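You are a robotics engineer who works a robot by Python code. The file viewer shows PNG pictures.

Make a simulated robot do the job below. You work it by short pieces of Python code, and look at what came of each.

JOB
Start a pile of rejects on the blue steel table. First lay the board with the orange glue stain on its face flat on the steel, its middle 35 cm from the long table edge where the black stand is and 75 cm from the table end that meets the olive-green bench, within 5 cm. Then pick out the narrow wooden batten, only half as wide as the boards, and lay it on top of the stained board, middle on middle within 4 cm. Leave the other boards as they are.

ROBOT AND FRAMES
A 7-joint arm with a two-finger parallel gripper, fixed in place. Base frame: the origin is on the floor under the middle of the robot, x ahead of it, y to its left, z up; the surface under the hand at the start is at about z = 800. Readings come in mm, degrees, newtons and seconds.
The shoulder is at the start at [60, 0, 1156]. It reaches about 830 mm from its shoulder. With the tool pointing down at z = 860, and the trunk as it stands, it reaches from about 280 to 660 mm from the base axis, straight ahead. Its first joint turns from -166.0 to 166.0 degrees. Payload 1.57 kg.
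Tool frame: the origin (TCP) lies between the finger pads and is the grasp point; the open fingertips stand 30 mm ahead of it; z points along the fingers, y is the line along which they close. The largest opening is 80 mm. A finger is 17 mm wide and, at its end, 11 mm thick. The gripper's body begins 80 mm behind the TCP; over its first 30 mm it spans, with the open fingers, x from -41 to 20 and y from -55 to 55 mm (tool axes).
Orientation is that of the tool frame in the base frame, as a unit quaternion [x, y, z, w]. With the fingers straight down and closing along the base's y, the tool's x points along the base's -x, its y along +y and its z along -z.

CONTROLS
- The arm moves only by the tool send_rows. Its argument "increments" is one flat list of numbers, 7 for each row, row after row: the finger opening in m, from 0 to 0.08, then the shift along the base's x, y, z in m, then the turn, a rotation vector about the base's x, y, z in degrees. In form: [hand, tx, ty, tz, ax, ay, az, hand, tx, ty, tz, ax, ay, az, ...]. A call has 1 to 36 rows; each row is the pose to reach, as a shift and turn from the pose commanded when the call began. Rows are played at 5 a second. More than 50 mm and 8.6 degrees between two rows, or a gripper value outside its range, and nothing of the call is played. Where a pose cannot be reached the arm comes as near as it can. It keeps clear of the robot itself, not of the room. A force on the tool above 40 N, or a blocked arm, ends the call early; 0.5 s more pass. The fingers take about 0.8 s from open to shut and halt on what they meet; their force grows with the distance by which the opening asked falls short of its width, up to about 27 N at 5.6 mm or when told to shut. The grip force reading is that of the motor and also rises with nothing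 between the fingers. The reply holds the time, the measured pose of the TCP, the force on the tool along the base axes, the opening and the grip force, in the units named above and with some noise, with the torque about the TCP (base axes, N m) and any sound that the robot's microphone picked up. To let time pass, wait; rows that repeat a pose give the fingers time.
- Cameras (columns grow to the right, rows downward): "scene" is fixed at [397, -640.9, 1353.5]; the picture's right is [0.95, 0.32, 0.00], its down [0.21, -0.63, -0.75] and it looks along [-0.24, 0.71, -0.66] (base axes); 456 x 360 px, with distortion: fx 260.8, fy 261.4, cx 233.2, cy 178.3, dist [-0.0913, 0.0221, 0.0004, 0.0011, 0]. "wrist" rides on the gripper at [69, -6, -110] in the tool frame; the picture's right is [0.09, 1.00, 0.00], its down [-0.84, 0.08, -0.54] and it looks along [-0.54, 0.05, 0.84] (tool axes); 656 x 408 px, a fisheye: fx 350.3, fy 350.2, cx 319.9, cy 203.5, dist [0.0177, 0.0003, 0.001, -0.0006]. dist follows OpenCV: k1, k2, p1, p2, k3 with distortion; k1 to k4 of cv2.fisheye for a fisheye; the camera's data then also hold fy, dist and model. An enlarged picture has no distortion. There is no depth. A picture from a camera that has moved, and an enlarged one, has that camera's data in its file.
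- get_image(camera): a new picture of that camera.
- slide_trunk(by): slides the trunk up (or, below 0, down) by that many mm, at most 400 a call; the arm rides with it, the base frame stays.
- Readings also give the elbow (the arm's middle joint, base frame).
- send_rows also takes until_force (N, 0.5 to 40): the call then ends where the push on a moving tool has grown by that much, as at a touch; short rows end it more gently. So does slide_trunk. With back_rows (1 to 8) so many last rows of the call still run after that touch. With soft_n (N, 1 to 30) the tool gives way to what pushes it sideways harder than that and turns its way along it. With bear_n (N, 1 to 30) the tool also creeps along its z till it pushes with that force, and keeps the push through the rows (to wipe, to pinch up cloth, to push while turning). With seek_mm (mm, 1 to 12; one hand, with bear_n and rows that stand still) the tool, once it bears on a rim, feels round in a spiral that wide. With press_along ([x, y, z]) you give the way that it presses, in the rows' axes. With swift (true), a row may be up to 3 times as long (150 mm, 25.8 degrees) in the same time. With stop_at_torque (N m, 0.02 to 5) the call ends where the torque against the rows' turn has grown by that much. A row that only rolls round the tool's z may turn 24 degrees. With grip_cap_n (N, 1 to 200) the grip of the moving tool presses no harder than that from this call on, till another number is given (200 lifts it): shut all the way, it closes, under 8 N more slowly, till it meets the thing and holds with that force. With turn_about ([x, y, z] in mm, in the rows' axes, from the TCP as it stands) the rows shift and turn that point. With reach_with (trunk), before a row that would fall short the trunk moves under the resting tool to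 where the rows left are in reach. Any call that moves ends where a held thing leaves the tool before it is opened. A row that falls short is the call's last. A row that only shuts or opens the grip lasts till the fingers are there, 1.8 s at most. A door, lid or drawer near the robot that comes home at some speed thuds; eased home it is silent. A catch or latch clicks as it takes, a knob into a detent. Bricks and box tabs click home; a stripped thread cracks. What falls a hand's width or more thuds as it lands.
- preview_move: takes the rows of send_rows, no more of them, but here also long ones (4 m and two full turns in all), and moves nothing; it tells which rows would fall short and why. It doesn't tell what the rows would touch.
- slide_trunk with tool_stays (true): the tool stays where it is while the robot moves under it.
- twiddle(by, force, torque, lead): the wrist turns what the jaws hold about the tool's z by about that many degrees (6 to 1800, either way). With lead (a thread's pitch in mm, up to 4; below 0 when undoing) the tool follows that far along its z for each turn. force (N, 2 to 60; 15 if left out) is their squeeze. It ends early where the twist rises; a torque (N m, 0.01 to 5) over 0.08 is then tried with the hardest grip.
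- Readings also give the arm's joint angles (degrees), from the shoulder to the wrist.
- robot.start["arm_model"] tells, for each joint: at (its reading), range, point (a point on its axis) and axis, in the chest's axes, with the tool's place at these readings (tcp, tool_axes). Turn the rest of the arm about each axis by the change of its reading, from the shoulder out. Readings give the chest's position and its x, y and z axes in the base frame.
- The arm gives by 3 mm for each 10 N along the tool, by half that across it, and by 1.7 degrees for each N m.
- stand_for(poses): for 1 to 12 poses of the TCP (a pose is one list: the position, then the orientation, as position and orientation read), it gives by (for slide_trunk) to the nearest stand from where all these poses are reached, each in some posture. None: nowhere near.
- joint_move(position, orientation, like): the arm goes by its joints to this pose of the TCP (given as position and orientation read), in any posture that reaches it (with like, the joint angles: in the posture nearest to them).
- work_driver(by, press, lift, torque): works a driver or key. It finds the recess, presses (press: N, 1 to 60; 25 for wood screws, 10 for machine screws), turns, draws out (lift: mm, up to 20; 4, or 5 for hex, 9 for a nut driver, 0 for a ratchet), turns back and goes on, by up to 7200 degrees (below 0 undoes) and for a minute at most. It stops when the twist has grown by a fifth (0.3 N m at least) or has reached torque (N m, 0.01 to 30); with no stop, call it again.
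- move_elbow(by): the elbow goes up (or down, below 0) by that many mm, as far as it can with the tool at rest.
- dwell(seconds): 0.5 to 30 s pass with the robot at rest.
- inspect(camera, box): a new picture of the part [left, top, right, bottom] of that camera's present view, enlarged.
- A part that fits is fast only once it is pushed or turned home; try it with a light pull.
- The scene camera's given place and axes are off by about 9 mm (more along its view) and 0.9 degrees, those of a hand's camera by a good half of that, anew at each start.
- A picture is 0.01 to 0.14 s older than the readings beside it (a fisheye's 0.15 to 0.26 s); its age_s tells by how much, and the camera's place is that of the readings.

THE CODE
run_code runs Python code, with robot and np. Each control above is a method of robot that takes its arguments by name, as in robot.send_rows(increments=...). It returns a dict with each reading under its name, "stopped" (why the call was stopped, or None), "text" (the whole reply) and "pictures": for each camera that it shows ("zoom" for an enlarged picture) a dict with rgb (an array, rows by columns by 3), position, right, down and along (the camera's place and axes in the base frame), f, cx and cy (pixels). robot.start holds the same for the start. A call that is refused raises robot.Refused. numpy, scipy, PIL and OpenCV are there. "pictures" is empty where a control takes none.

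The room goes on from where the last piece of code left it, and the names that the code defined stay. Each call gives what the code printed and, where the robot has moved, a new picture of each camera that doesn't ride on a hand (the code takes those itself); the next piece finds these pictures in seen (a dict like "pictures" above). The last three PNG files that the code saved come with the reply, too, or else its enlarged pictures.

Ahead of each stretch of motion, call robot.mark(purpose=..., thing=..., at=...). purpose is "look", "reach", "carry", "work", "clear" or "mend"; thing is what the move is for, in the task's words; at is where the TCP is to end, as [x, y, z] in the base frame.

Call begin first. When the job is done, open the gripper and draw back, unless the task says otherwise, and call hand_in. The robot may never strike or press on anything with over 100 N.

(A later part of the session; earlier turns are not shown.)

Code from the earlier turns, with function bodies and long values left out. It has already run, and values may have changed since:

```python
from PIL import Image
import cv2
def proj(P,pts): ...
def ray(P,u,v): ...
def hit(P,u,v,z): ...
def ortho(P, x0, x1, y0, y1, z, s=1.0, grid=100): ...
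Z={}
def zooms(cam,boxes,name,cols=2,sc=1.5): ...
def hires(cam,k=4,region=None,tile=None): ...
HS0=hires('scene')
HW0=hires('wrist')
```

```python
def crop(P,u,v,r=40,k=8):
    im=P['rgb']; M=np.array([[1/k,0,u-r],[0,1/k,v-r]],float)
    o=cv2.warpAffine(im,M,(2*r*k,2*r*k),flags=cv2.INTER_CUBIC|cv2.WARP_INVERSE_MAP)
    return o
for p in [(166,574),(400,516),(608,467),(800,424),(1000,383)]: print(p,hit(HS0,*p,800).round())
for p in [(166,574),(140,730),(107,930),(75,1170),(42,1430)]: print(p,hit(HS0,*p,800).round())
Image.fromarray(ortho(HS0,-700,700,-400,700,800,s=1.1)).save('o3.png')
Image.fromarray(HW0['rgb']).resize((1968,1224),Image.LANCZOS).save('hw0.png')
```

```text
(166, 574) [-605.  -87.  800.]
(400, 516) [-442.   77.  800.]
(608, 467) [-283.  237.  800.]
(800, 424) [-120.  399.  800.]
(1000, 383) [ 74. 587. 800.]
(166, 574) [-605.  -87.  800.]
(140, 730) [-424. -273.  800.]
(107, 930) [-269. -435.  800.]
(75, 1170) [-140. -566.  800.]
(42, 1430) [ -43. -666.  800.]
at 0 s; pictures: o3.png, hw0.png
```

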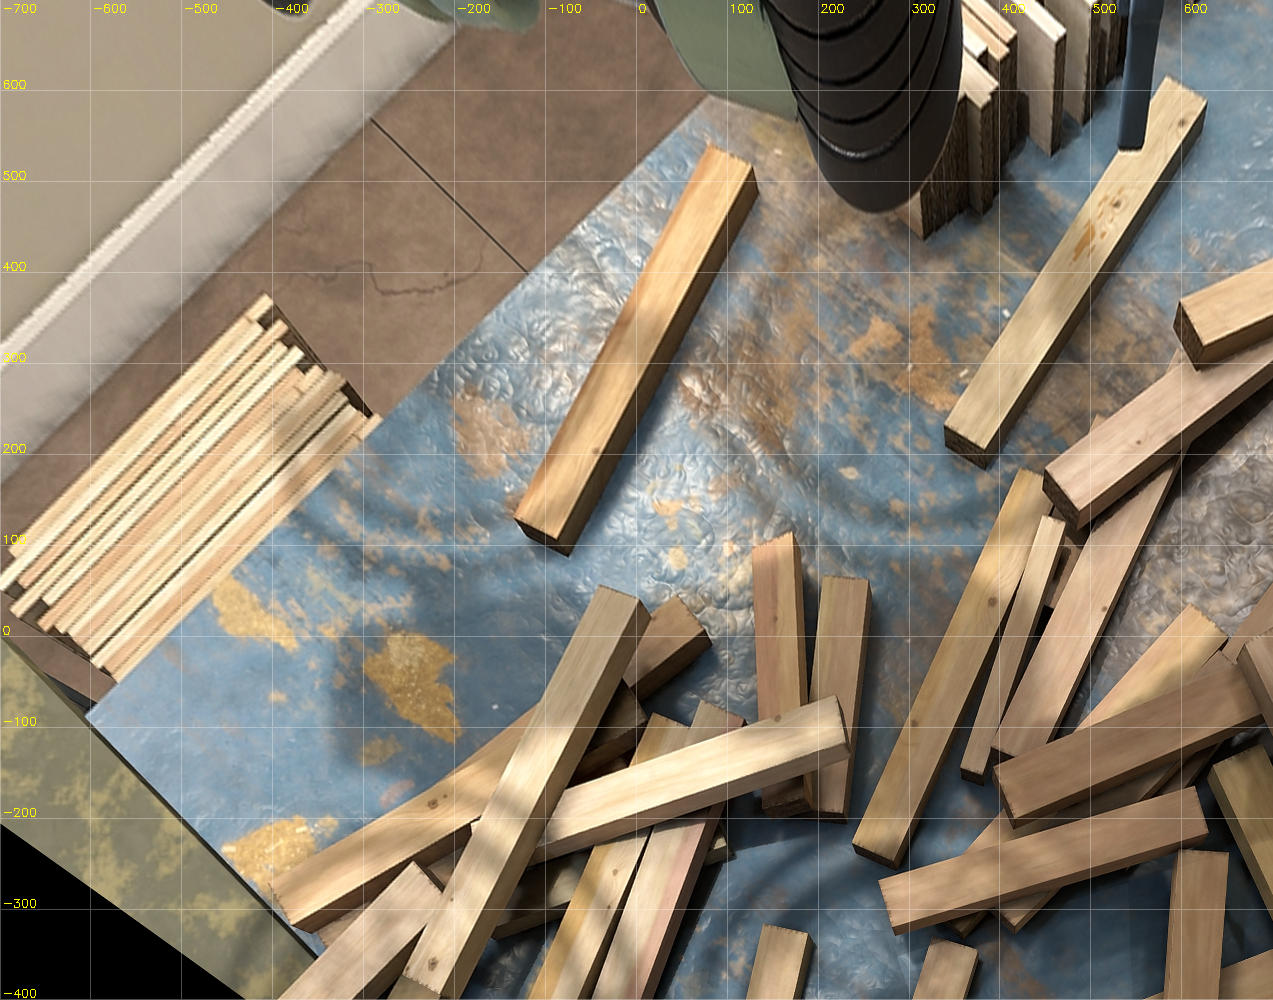

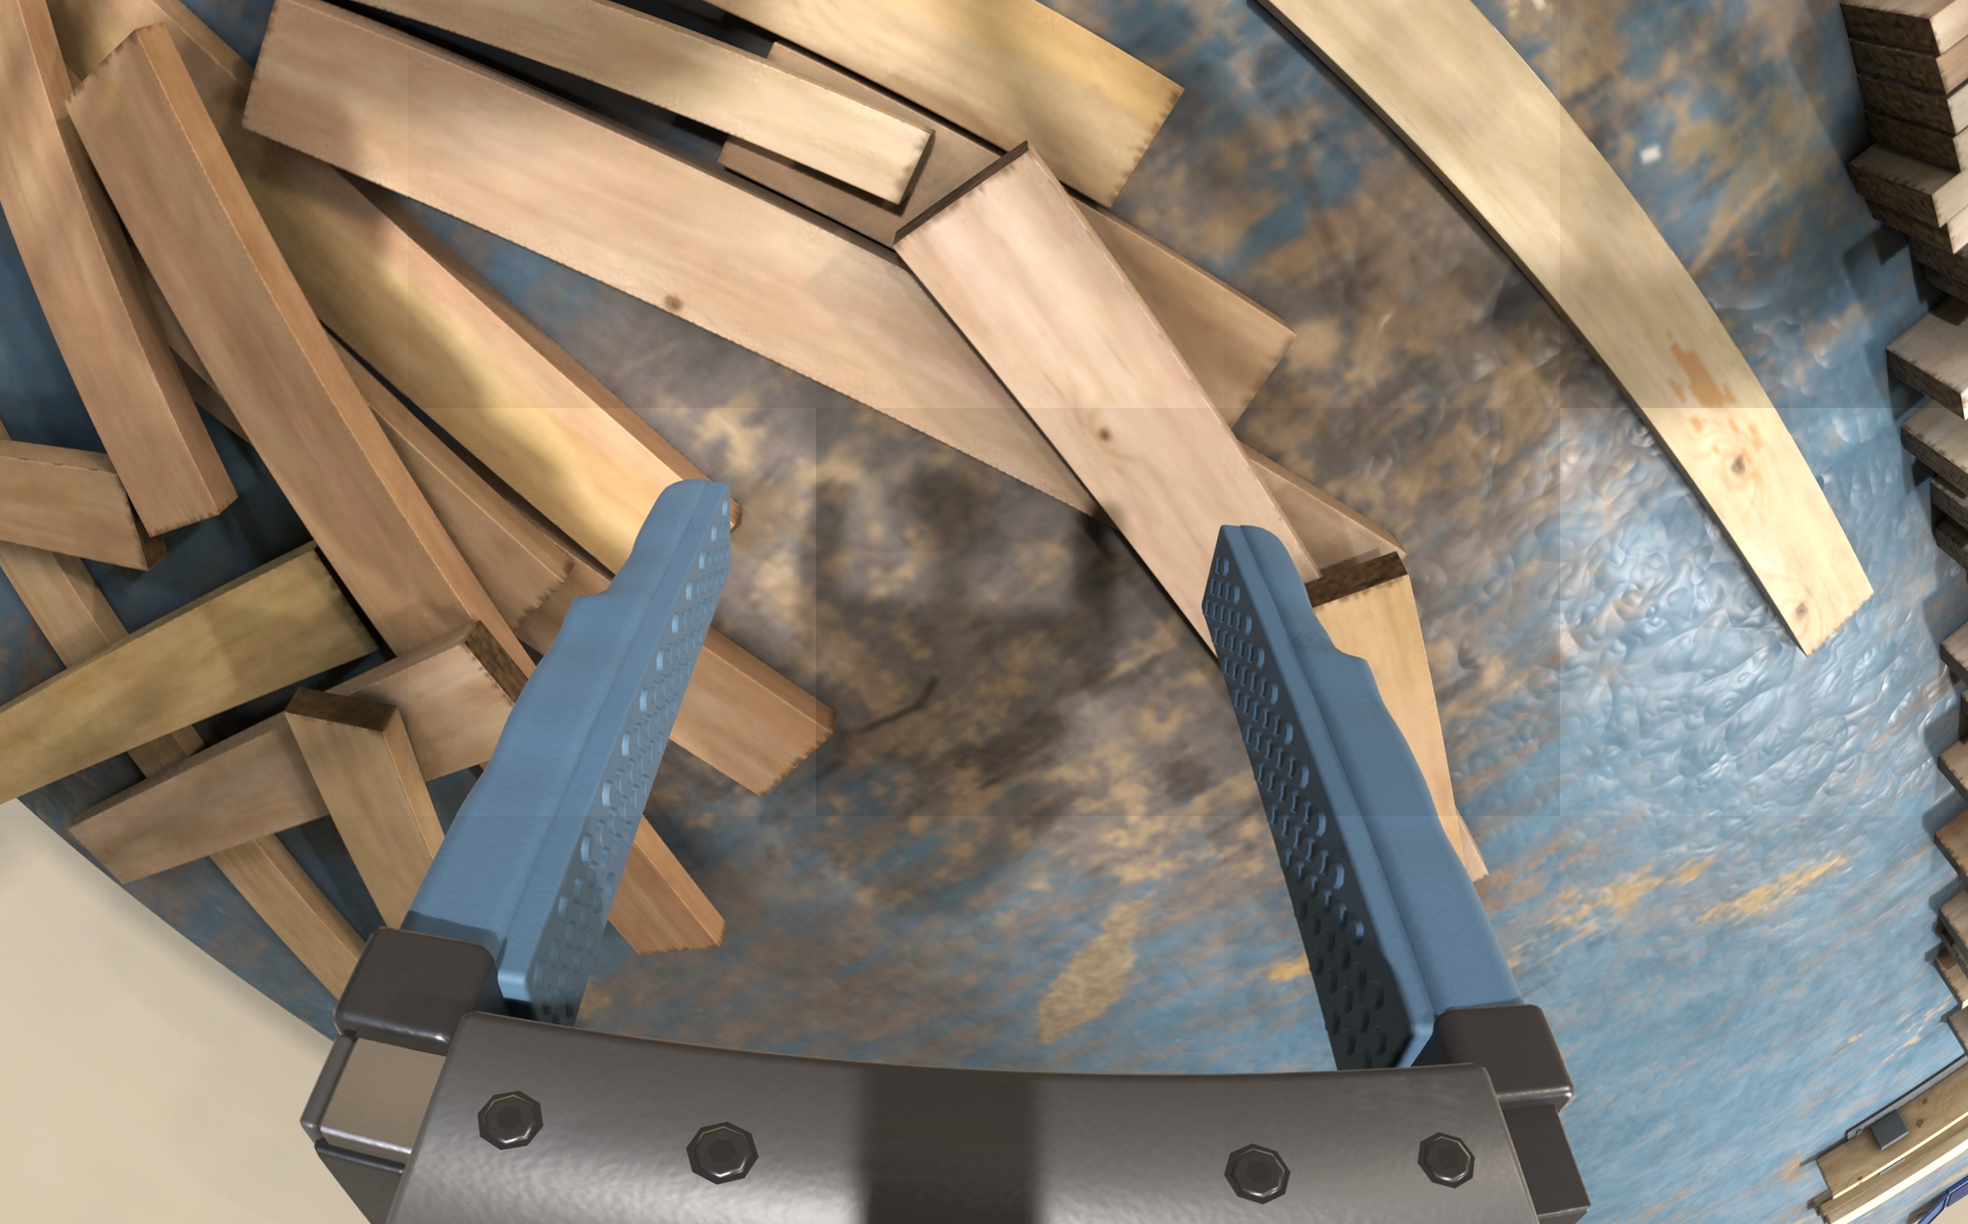

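```python
from scipy.spatial.transform import Rotation as R
from scipy.interpolate import CubicSpline, PchipInterpolator
Q0=R.from_quat([0,1,0,0])
def ori(yaw): return R.from_euler('z',yaw,degrees=True)*Q0
def pose(p,yaw): return [float(x) for x in p]+ori(yaw).as_quat().tolist()
ps=[pose([487,393,834],57.6),pose([487,393,930],57.6),pose([174,195,834],35),pose([174,195,920],35),pose([412,-30,840],72),pose([412,-30,940],72)]
print(robot.stand_for(poses=ps)['text'])
cmd=dict(p=np.array(robot.start['position'],float),R=ori(0),g=80.)
def mkrows(seq):
    inc=[]
    for p,Rr,g in seq:
        inc+= [g/1000]+((np.array(p)-cmd['p'])/1000).tolist()+(Rr*cmd['R'].inv()).as_rotvec(degrees=True).tolist()
    return [float(x) for x in inc]
seq=[([470,365,940],ori(57.6),80),([487,393,834],ori(57.6),80),([487,393,900],ori(57.6),80),([174,195,900],ori(35),80),([174,195,834],ori(35),80),([174,195,930],ori(35),80),([412,-30,930],ori(72),80),([412,-30,840],ori(72),80)]
print(robot.preview_move(increments=mkrows(seq))['text'])
```

```text
by: None
would fall short: row 7 (row 7: joint 4 at its end (1 is at the shoulder); short by 327.0 mm and 37.0 degrees; another posture of the arm reaches the last pose; with reach_with the robot looks for a place from which the rows are in reach)
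at 0 s; pictures: scene
```

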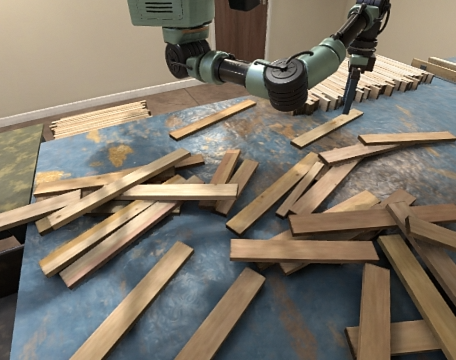

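```python
for p in ps: print(np.round(p,2),robot.stand_for(poses=[p])['text'])
AM=robot.start['arm_model']
at=np.array(AM['at']); PT=np.array(AM['point']); AX=np.array(AM['axis']); AX/=np.linalg.norm(AX,axis=1)[:,None]; RG=np.array(AM['range'])
def fk(q,chest=(0.7,-0.2,1156.6)):
    Rm=np.eye(3); t=np.zeros(3); pts=[]
    for i in range(7):
        pts.append(Rm@PT[i]+t+chest)
        Ri=R.from_rotvec(AX[i]*np.radians(q[i]-at[i])).as_matrix()
        t=Rm@(PT[i]-Ri@PT[i])+t; Rm=Rm@Ri
    return Rm@np.array(AM['tcp'])+t+chest, Rm@np.array(AM['tool_axes']).T, np.array(pts)
print(np.linalg.norm(PT[3]-PT[1]),np.linalg.norm(PT[5]-PT[3]))
for q4 in [2,30,60,90,120,147]:
    q=at.copy(); q[3]=q4; p=fk(q)[2]; print(q4,np.linalg.norm(p[5]-p[1]))
from scipy.optimize import least_squares
def ik(p,Rr,q0,ch=1156.6,w=0.05):
    def f(q):
        a,b,_=fk(q,(0.7,-.2,ch))
        return np.r_[a-p,5*(R.from_matrix(b)*Rr.inv()).as_rotvec(degrees=True),w*(q-q0)]
    s=least_squares(f,np.clip(q0,RG[:,0]+.01,RG[:,1]-.01),bounds=(RG[:,0],RG[:,1]))
    return s.x,np.linalg.norm(s.fun[:6])
for ch in [1156,1250,1300,1350]:
    q=at.copy(); print(ch)
    for p,Rr,g in seq:
        q,e=ik(np.array(p),Rr,q,ch); print(p,q.round(),round(e,1),fk(q,(0,0,ch))[2][3].round())
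```

```text
[ 4.87e+02  3.93e+02  8.34e+02 -4.80e-01  8.80e-01  0.00e+00  0.00e+00] by: None
[ 4.87e+02  3.93e+02  9.30e+02 -4.80e-01  8.80e-01  0.00e+00  0.00e+00] by: None
[ 1.74e+02  1.95e+02  8.34e+02 -3.00e-01  9.50e-01  0.00e+00  0.00e+00] by: 0.0
[ 1.74e+02  1.95e+02  9.20e+02 -3.00e-01  9.50e-01  0.00e+00  0.00e+00] by: -100.0
[ 4.12e+02 -3.00e+01  8.40e+02 -5.90e-01  8.10e-01  0.00e+00  0.00e+00] by: 0.0
[ 4.12e+02 -3.00e+01  9.40e+02 -5.90e-01  8.10e-01  0.00e+00  0.00e+00] by: 0.0
301.53253555793947 301.5908155100218
2 601.0528204131421
30 595.2788004777832
60 549.9005038606991
90 467.0473973194382
120 352.3657835988054
147 228.36175533297003
1156
[470, 365, 940] [-12.  84. -78.  61.  79. -98.  14.] 0.1 [ 346.   92. 1131.]
[487, 393, 834] [-24.  77. -81.  37.  75. -85.   3.] 0.1 [ 316.  147. 1093.]
[487, 393, 900] [-22.  83. -79.  43.  77. -92.   6.] 0.0 [ 326.  138. 1123.]
[174, 195, 900] [  15.   72.  -93.  147.   78. -103.   96.] 0.4 [ 343.  -46. 1062.]
[174, 195, 834] [  18.   70. -109.  143.   63.  -96.   92.] 0.0 [ 333.  -60. 1043.]
[174, 195, 930] [  13.   77.  -86.  147.   86. -103.   98.] 2.1 [ 352.  -38. 1089.]
[412, -30, 930] [ 64.  81. -85. 120.  85. -99. -17.] 0.1 [ 215. -255. 1111.]
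[412, -30, 840] [ 66.  74. -97. 117.  72. -91. -20.] 0.0 [ 205. -250. 1070.]
1250
[470, 365, 940] [-13.  76. -83.  58.  74. -89.  12.] 0.1 [ 338.   94. 1181.]
[487, 393, 834] [-36.  71. -80.  12.  76. -72.  -9.] 6.0 [ 272.  193. 1155.]
[487, 393, 900] [-26.  75. -82.  32.  75. -82.   1.] 0.1 [ 307.  156. 1176.]
[174, 195, 900] [  22.   63. -113.  141.   56.  -98.   87.] 0.1 [ 313.  -71. 1102.]
[174, 195, 834] [  23.   61. -124.  133.   46.  -88.   85.] 0.0 [ 303.  -75. 1089.]
[174, 195, 930] [  20.   65. -107.  144.   62. -100.   90.] 0.0 [ 322.  -64. 1115.]
[412, -30, 930] [  65.   80. -102.  117.   76.  -84.  -18.] 0.1 [ 213. -254. 1193.]
[412, -30, 840] [  63.   73. -112.  109.   66.  -76.  -20.] 0.0 [ 212. -240. 1150.]
1300
[470, 365, 940] [-15.  72. -84.  53.  72. -83.  10.] 0.1 [ 329.  102. 1209.]
[487, 393, 834] [-36.  66. -81.  12.  76. -66.  -9.] 20.2 [ 264.  188. 1182.]
[487, 393, 900] [-37.  72. -80.  12.  77. -74.  -9.] 2.1 [ 272.  196. 1213.]
[174, 195, 900] [-59.  59. -78.   2.  78. -90.  26.] 254.2 [ 169.  237. 1149.]
[174, 195, 834] [-59.  51. -77.   2.  76. -79.  26.] 224.3 [ 158.  217. 1115.]
[174, 195, 930] [-59.  62. -76.   2.  76. -96.  26.] 265.8 [ 174.  245. 1167.]
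[412, -30, 930] [  6.  69. -75.   2.  75. -92. -76.] 174.5 [ 345.    0. 1202.]
[412, -30, 840] [  6.  59. -75.   2.  74. -78. -76.] 144.1 [ 324.    2. 1154.]
1350
[470, 365, 940] [-18.  68. -85.  44.  71. -78.   6.] 0.2 [ 315.  117. 1239.]
[487, 393, 834] [-36.  62. -81.  12.  75. -60.  -8.] 37.7 [ 257.  181. 1211.]
[487, 393, 900] [-37.  68. -81.  11.  76. -68.  -9.] 15.3 [ 266.  190. 1240.]
[174, 195, 900] [-59.  53. -78.   2.  77. -82.  26.] 232.1 [ 161.  222. 1173.]
[174, 195, 834] [-59.  45. -78.   2.  76. -69.  26.] 197.7 [ 148.  201. 1143.]
[174, 195, 930] [-59.  56. -77.   2.  76. -87.  26.] 245.8 [ 166.  231. 1189.]
[412, -30, 930] [  6.  64. -76.   2.  75. -84. -76.] 159.0 [3.340e+02 1.000e+00 1.224e+03]
[412, -30, 840] [  6.  54. -76.   2.  75. -69. -76.] 122.4 [ 309.    3. 1181.]
at 0 s; pictures: scene
```

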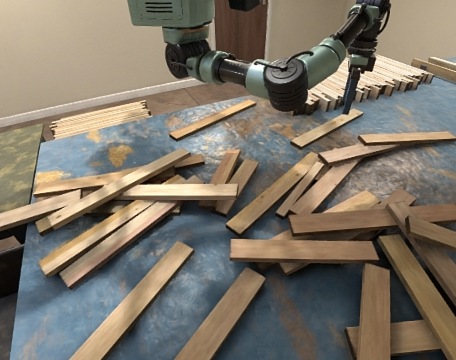

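```python
def path(wps,vmax=42,wmax=7.5,ramp=2.5,nmin=2):
    # wps: list of (x,y,z,yaw,gap); smooth curve from the commanded pose
    y0=(cmd['R']*Q0.inv()).as_rotvec(degrees=True)[2]
    A=np.array([[*cmd['p'],y0,cmd['g']]]+[list(w) for w in wps],float)
    d=np.maximum(np.linalg.norm(np.diff(A[:,:3],axis=0),axis=1)/vmax,np.abs(np.diff(A[:,3]))/wmax)+1e-6
    t=np.r_[0,np.cumsum(d)]; f=PchipInterpolator(t,A)
    tt=np.linspace(0,t[-1],2000); B=f(tt)
    s=np.r_[0,np.cumsum(np.maximum(np.linalg.norm(np.diff(B[:,:3],axis=0),axis=1)/vmax,np.abs(np.diff(B[:,3]))/wmax)+1e-9)]
    n=nmin
    while True:
        k=np.arange(n)+.5; v=np.minimum(1,np.minimum(k,n-k)/ramp)
        if v.sum()>=s[-1]: break
        n+=1
    ss=np.cumsum(v)/v.sum()*s[-1]; C=f(np.interp(ss,s,tt))
    return [(c[:3],ori(c[3]),float(np.clip(c[4],0,80))) for c in C]
def go(seq,**kw):
    r=robot.send_rows(increments=mkrows(seq),**kw)
    if r['stopped'] is None: cmd.update(p=np.array(seq[-1][0],float),R=seq[-1][1],g=seq[-1][2])
    else: cmd.update(p=np.array(r['position'],float),R=R.from_quat(r['orientation']),g=seq[-1][2])
    print(r['text']); return r
seq=path([(484,360,965,52,80),(485,390,910,57.6,80)])
print(len(seq),robot.preview_move(increments=mkrows(seq))['text'])
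robot.mark(purpose='reach',thing='board with the orange glue stain',at=[485,390,910])
r=go(seq)
HS1=hires('scene'); HW1=hires('wrist')
Image.fromarray(HS1['rgb']).save('hs1.png')
Image.fromarray(HW1['rgb']).resize((1968,1224),Image.LANCZOS).save('hw1.png')
Image.fromarray(ortho(HW1,300,750,200,700,816,s=.5,grid=50)).save('o4.png')
```

```text
12 every row is in reach
time: 2.9
position: [484.5, 390.4, 907.1]
orientation: [-0.482, 0.876, -0.002, -0.002]
contact_force: [0.4, 0.0, -0.4]
moment: [-0.01, -0.01, -0.04]
finger_gap: 80.1
grip_force: 0.0
joint angles: [-20.5, 86.8, -87.7, 44.3, 86.1, -89.6, 7.2]
elbow: [333.2, 133.2, 1142.0]
joints allow a turn about the tool's z of: [160.0, -180.0]
trunk travel left (down, up): [-531.0, 459.0]
chest position: [0.7, -0.3, 1156.1]
chest axes: [[1.0, 0.0, 0.0], [0.0, 1.0, 0.0001], [0.0, -0.0001, 1.0]]
at 3 s; pictures: scene, hs1.png, hw1.png, o4.png
```

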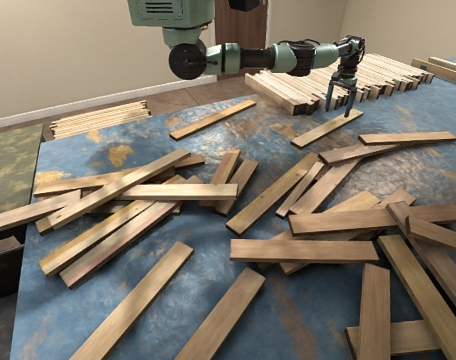

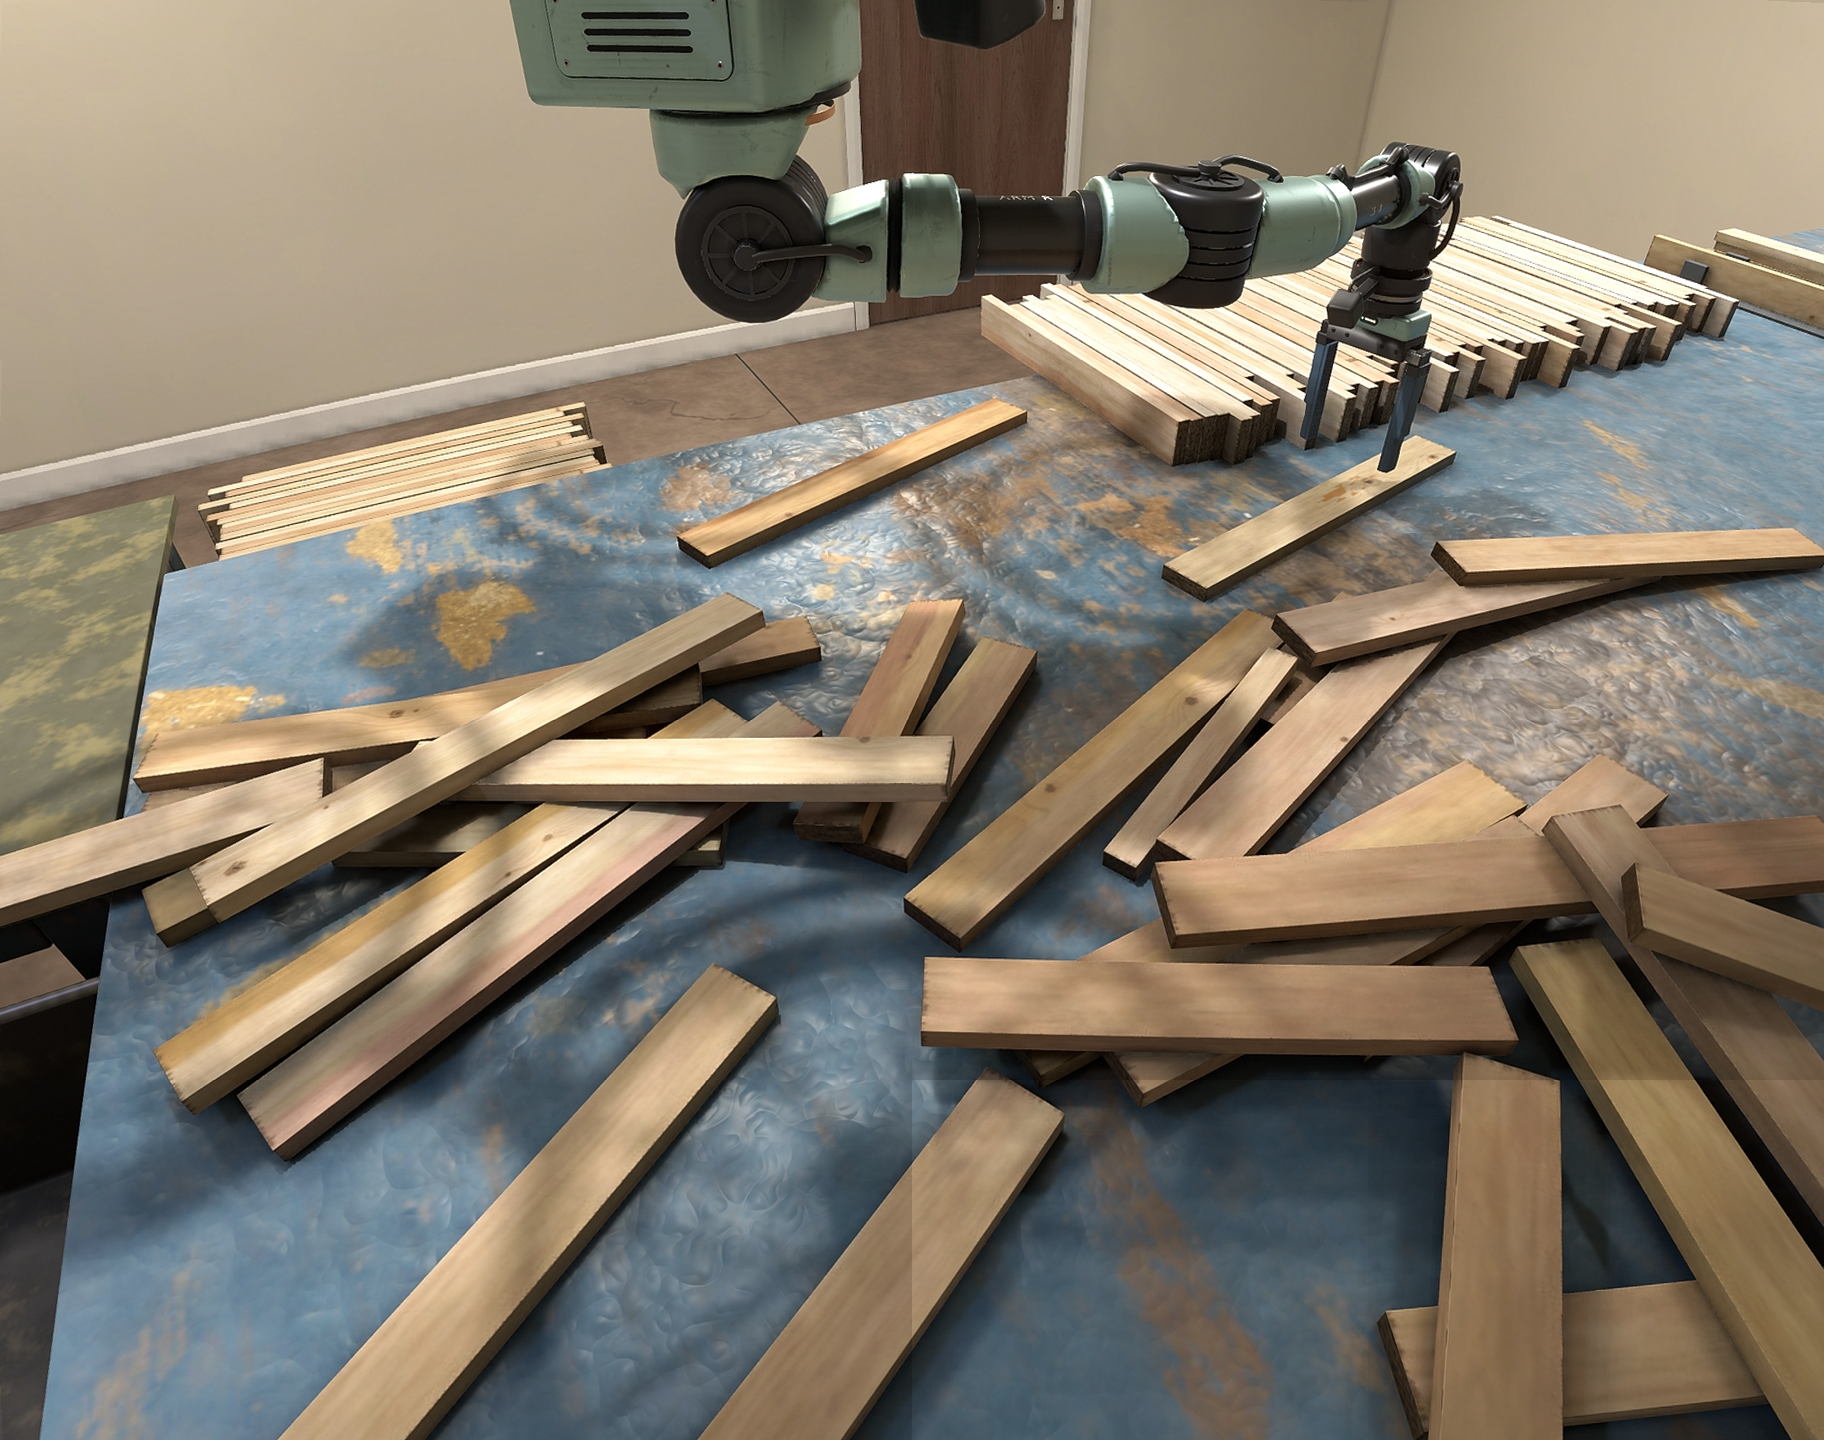

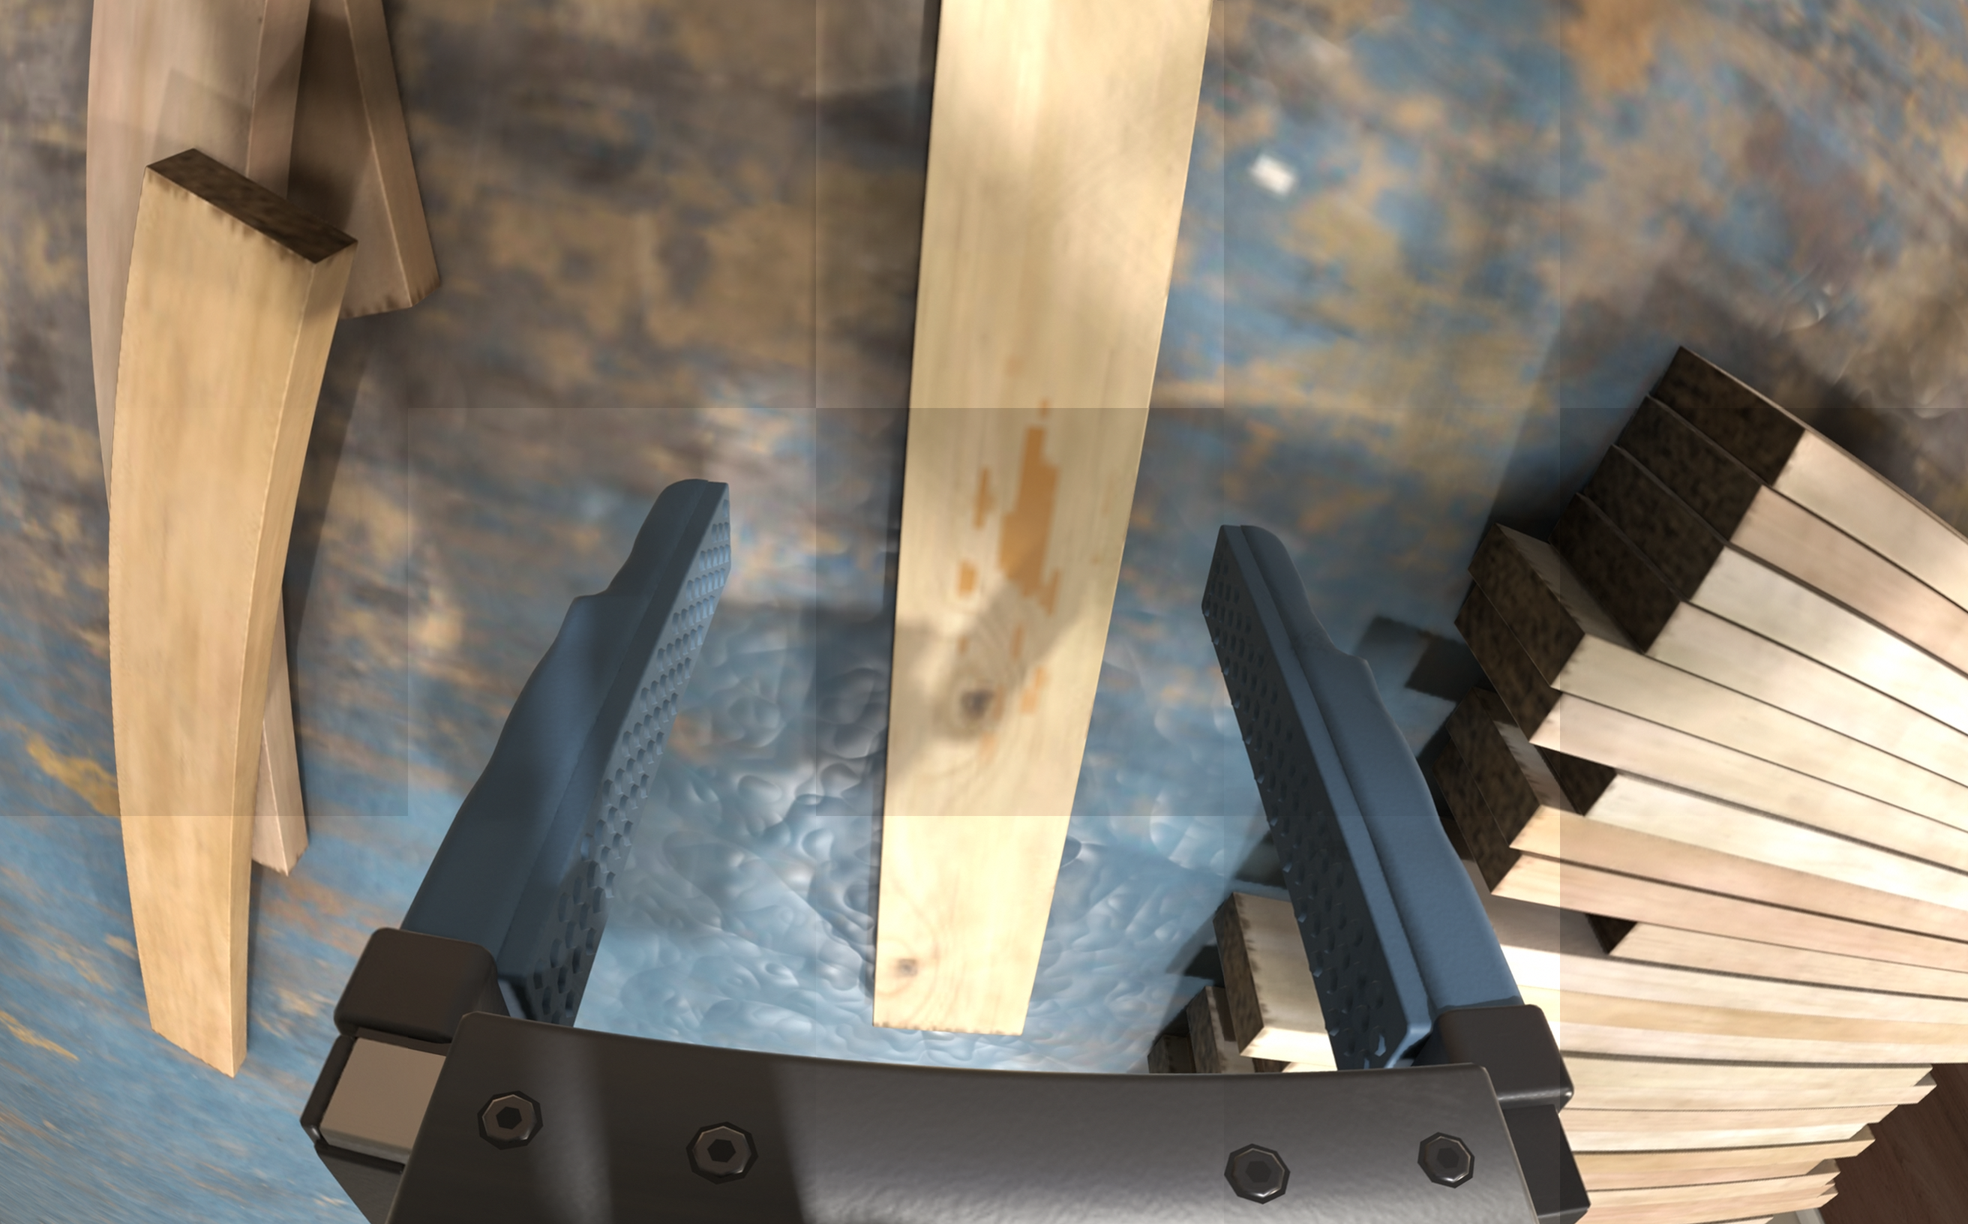

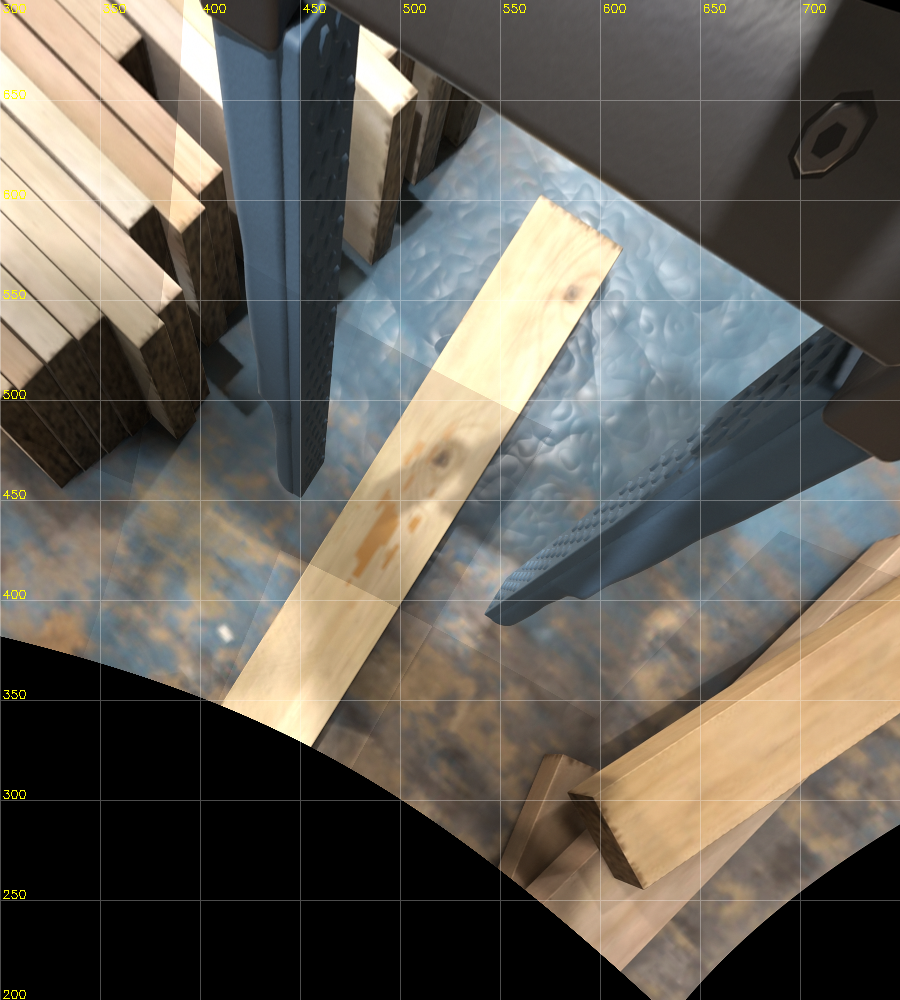

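```python
ZS=zooms('scene',[[35,112,80,148],[125,92,165,124],[35,80,165,160],[215,0,275,40]],'zs.png',sc=2)
```

```text
at 3 s; pictures: zs.png
```

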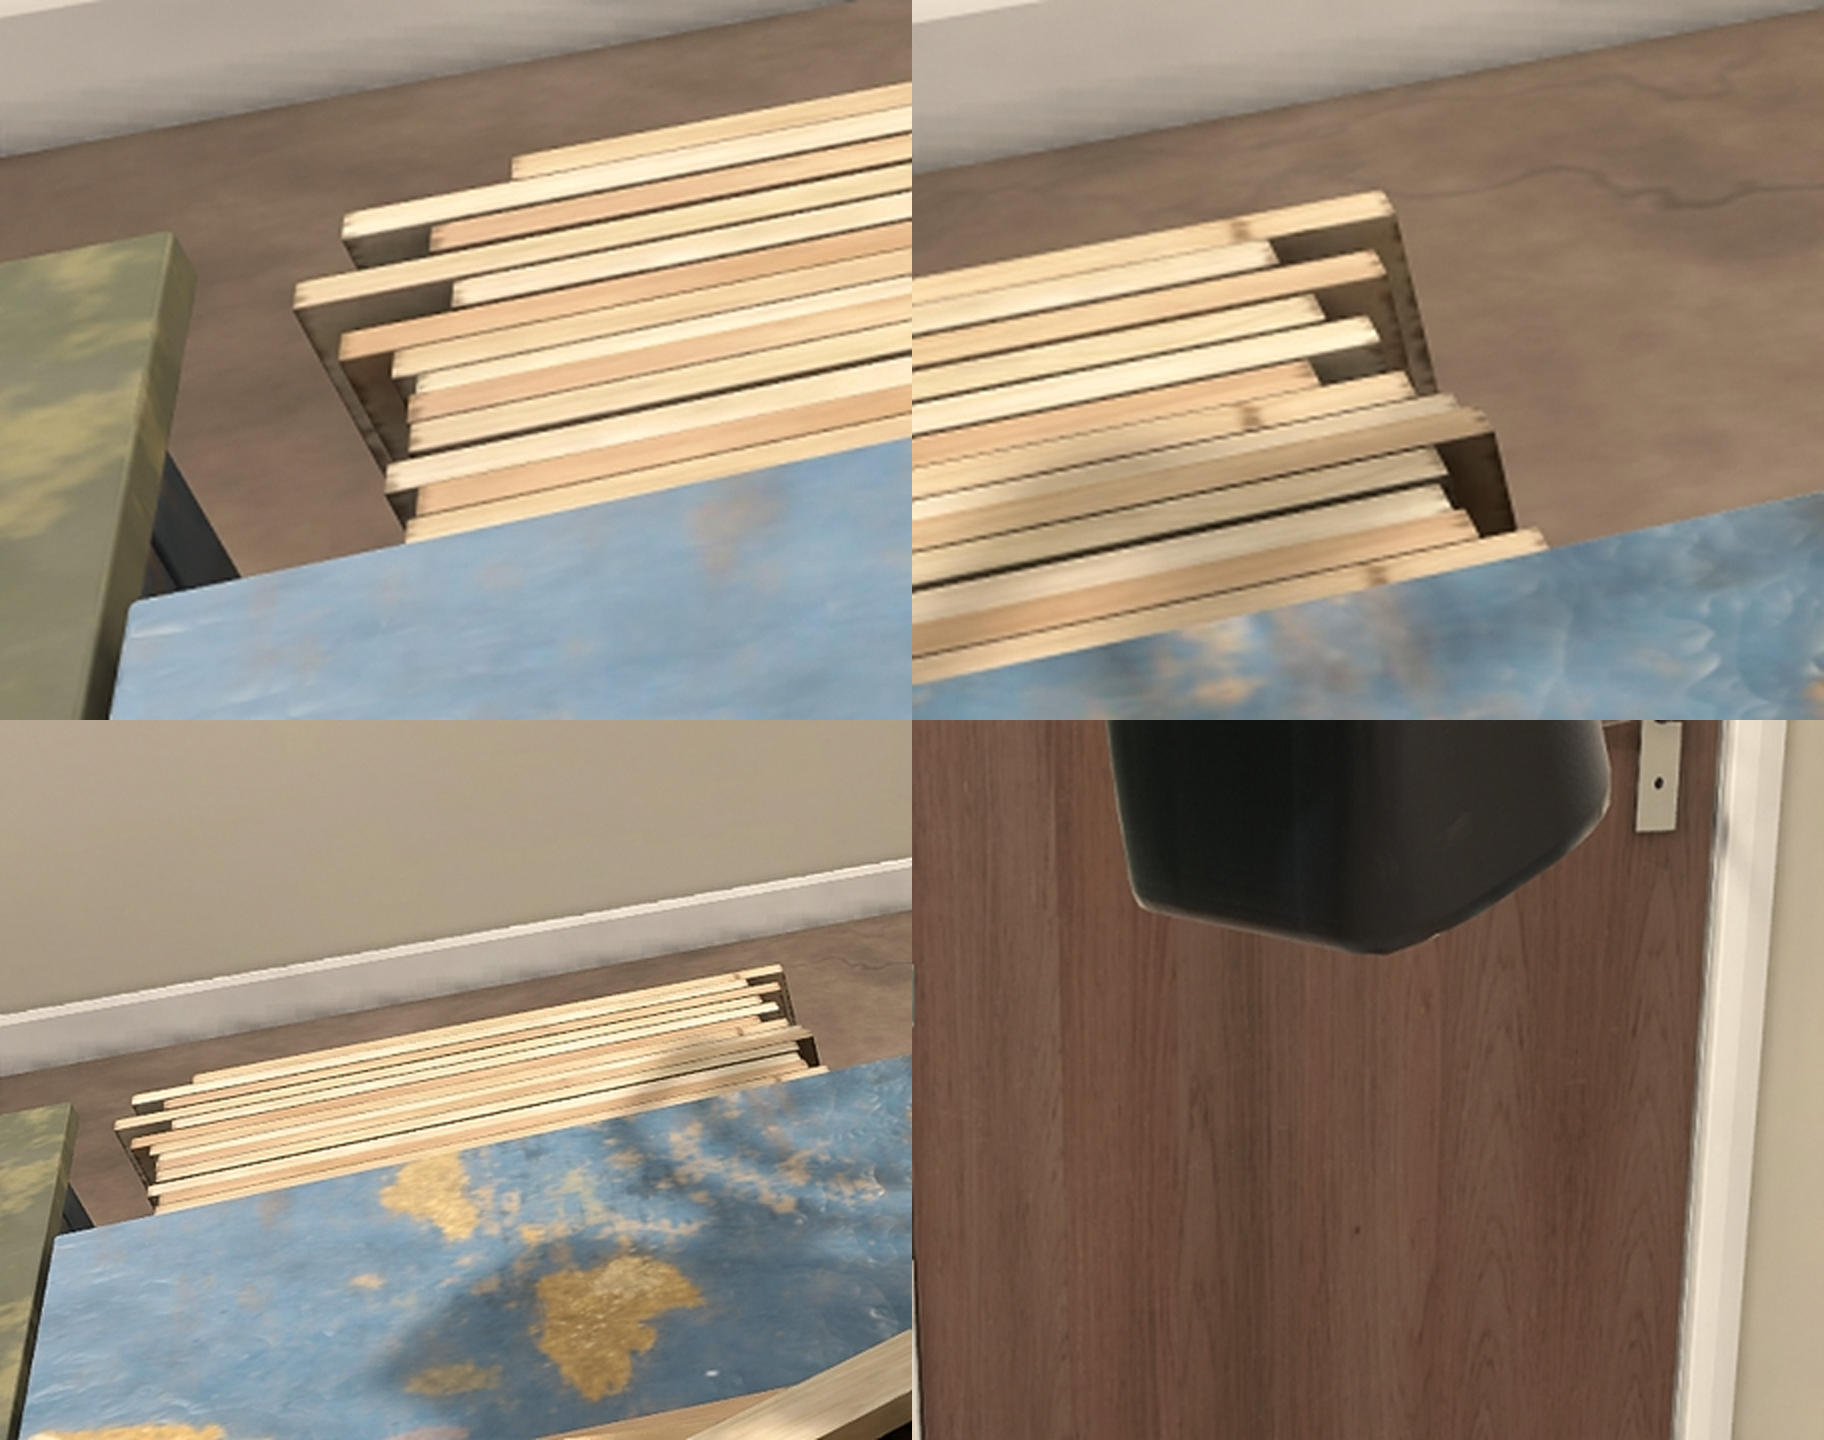

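```python
def sheet(items,name,r=30,k=5,cols=6):
    ims=[]
    for lab,P,(u,v) in items:
        o=crop(P,u,v,r,k).copy(); c=r*k
        for a,b in [((c-14,c),(c-4,c)),((c+4,c),(c+14,c)),((c,c-14),(c,c-4)),((c,c+4),(c,c+14))]: cv2.line(o,a,b,(255,0,0),1)
        cv2.putText(o,lab,(3,14),0,.5,(255,255,0),1); cv2.rectangle(o,(0,0),(2*c-1,2*c-1),(0,0,0),1); ims.append(o)
    while len(ims)%cols: ims.append(ims[0]*0)
    Image.fromarray(np.vstack([np.hstack(ims[i:i+cols]) for i in range(0,len(ims),cols)])).save(name)
V=dict(s=HS1,w0=HW0,w1=HW1)
w=lambda u,v:((u+.5)*4/3-.5,(v+.5)*4/3-.5)
OBS={
 'b_fl':dict(s=(1416,435),w0=w(1873,592),w1=w(1023,1034)),
 'b_fr':dict(s=(1455,452),w0=w(1808,655),w1=w(874,1025)),
 'b_k1':dict(s=(1367,482),w0=w(1739,462),w1=w(976,702)),
 'b_k2':dict(s=(1431,456),w0=w(1802,610),w1=w(906,967)),
 't_white':dict(s=(1247,513),w0=w(1650,154),w1=w(1273,174)),
 't_stack':dict(s=(1173,465),w1=w(1680,347)),
 'o_a':dict(s=(1437,542),w0=w(1408,572),w1=w(316,263)),
 'o_b':dict(s=(1466,572),w1=w(147,168)),
 'o_c':dict(s=(1276,615),w0=w(1028,148)),
 'o_d':dict(s=(1316,652),w0=w(896,245)),
 'o_k':dict(s=(1401,611),w0=w(1104,434)),
 'o_k2':dict(s=(1342,738),w0=w(673,302)),
 'n_fl':dict(s=(1270,647),w0=w(931,131)),
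 'n_fr':dict(s=(1297,658),w0=w(899,204)),
 'b_y':dict(s=(1247,610),w0=w(1184,90)),
 'o_e':dict(s=(1601,754),w0=w(832,732)),
 'o_f':dict(s=(1667,795),w0=w(763,796)),
 'o_g':dict(s=(1487,967),w0=w(222,513)),
 'o_h':dict(s=(1158,838),w0=w(272,0)),
 'o_i':dict(s=(1792,528),w1=w(233,1077)),
}
sheet([(n+' '+k,V[k],uv) for n,o in OBS.items() for k,uv in o.items()],'sh.png',r=25,k=4,cols=8)
```

```text
at 3 s; pictures: sh.png
```

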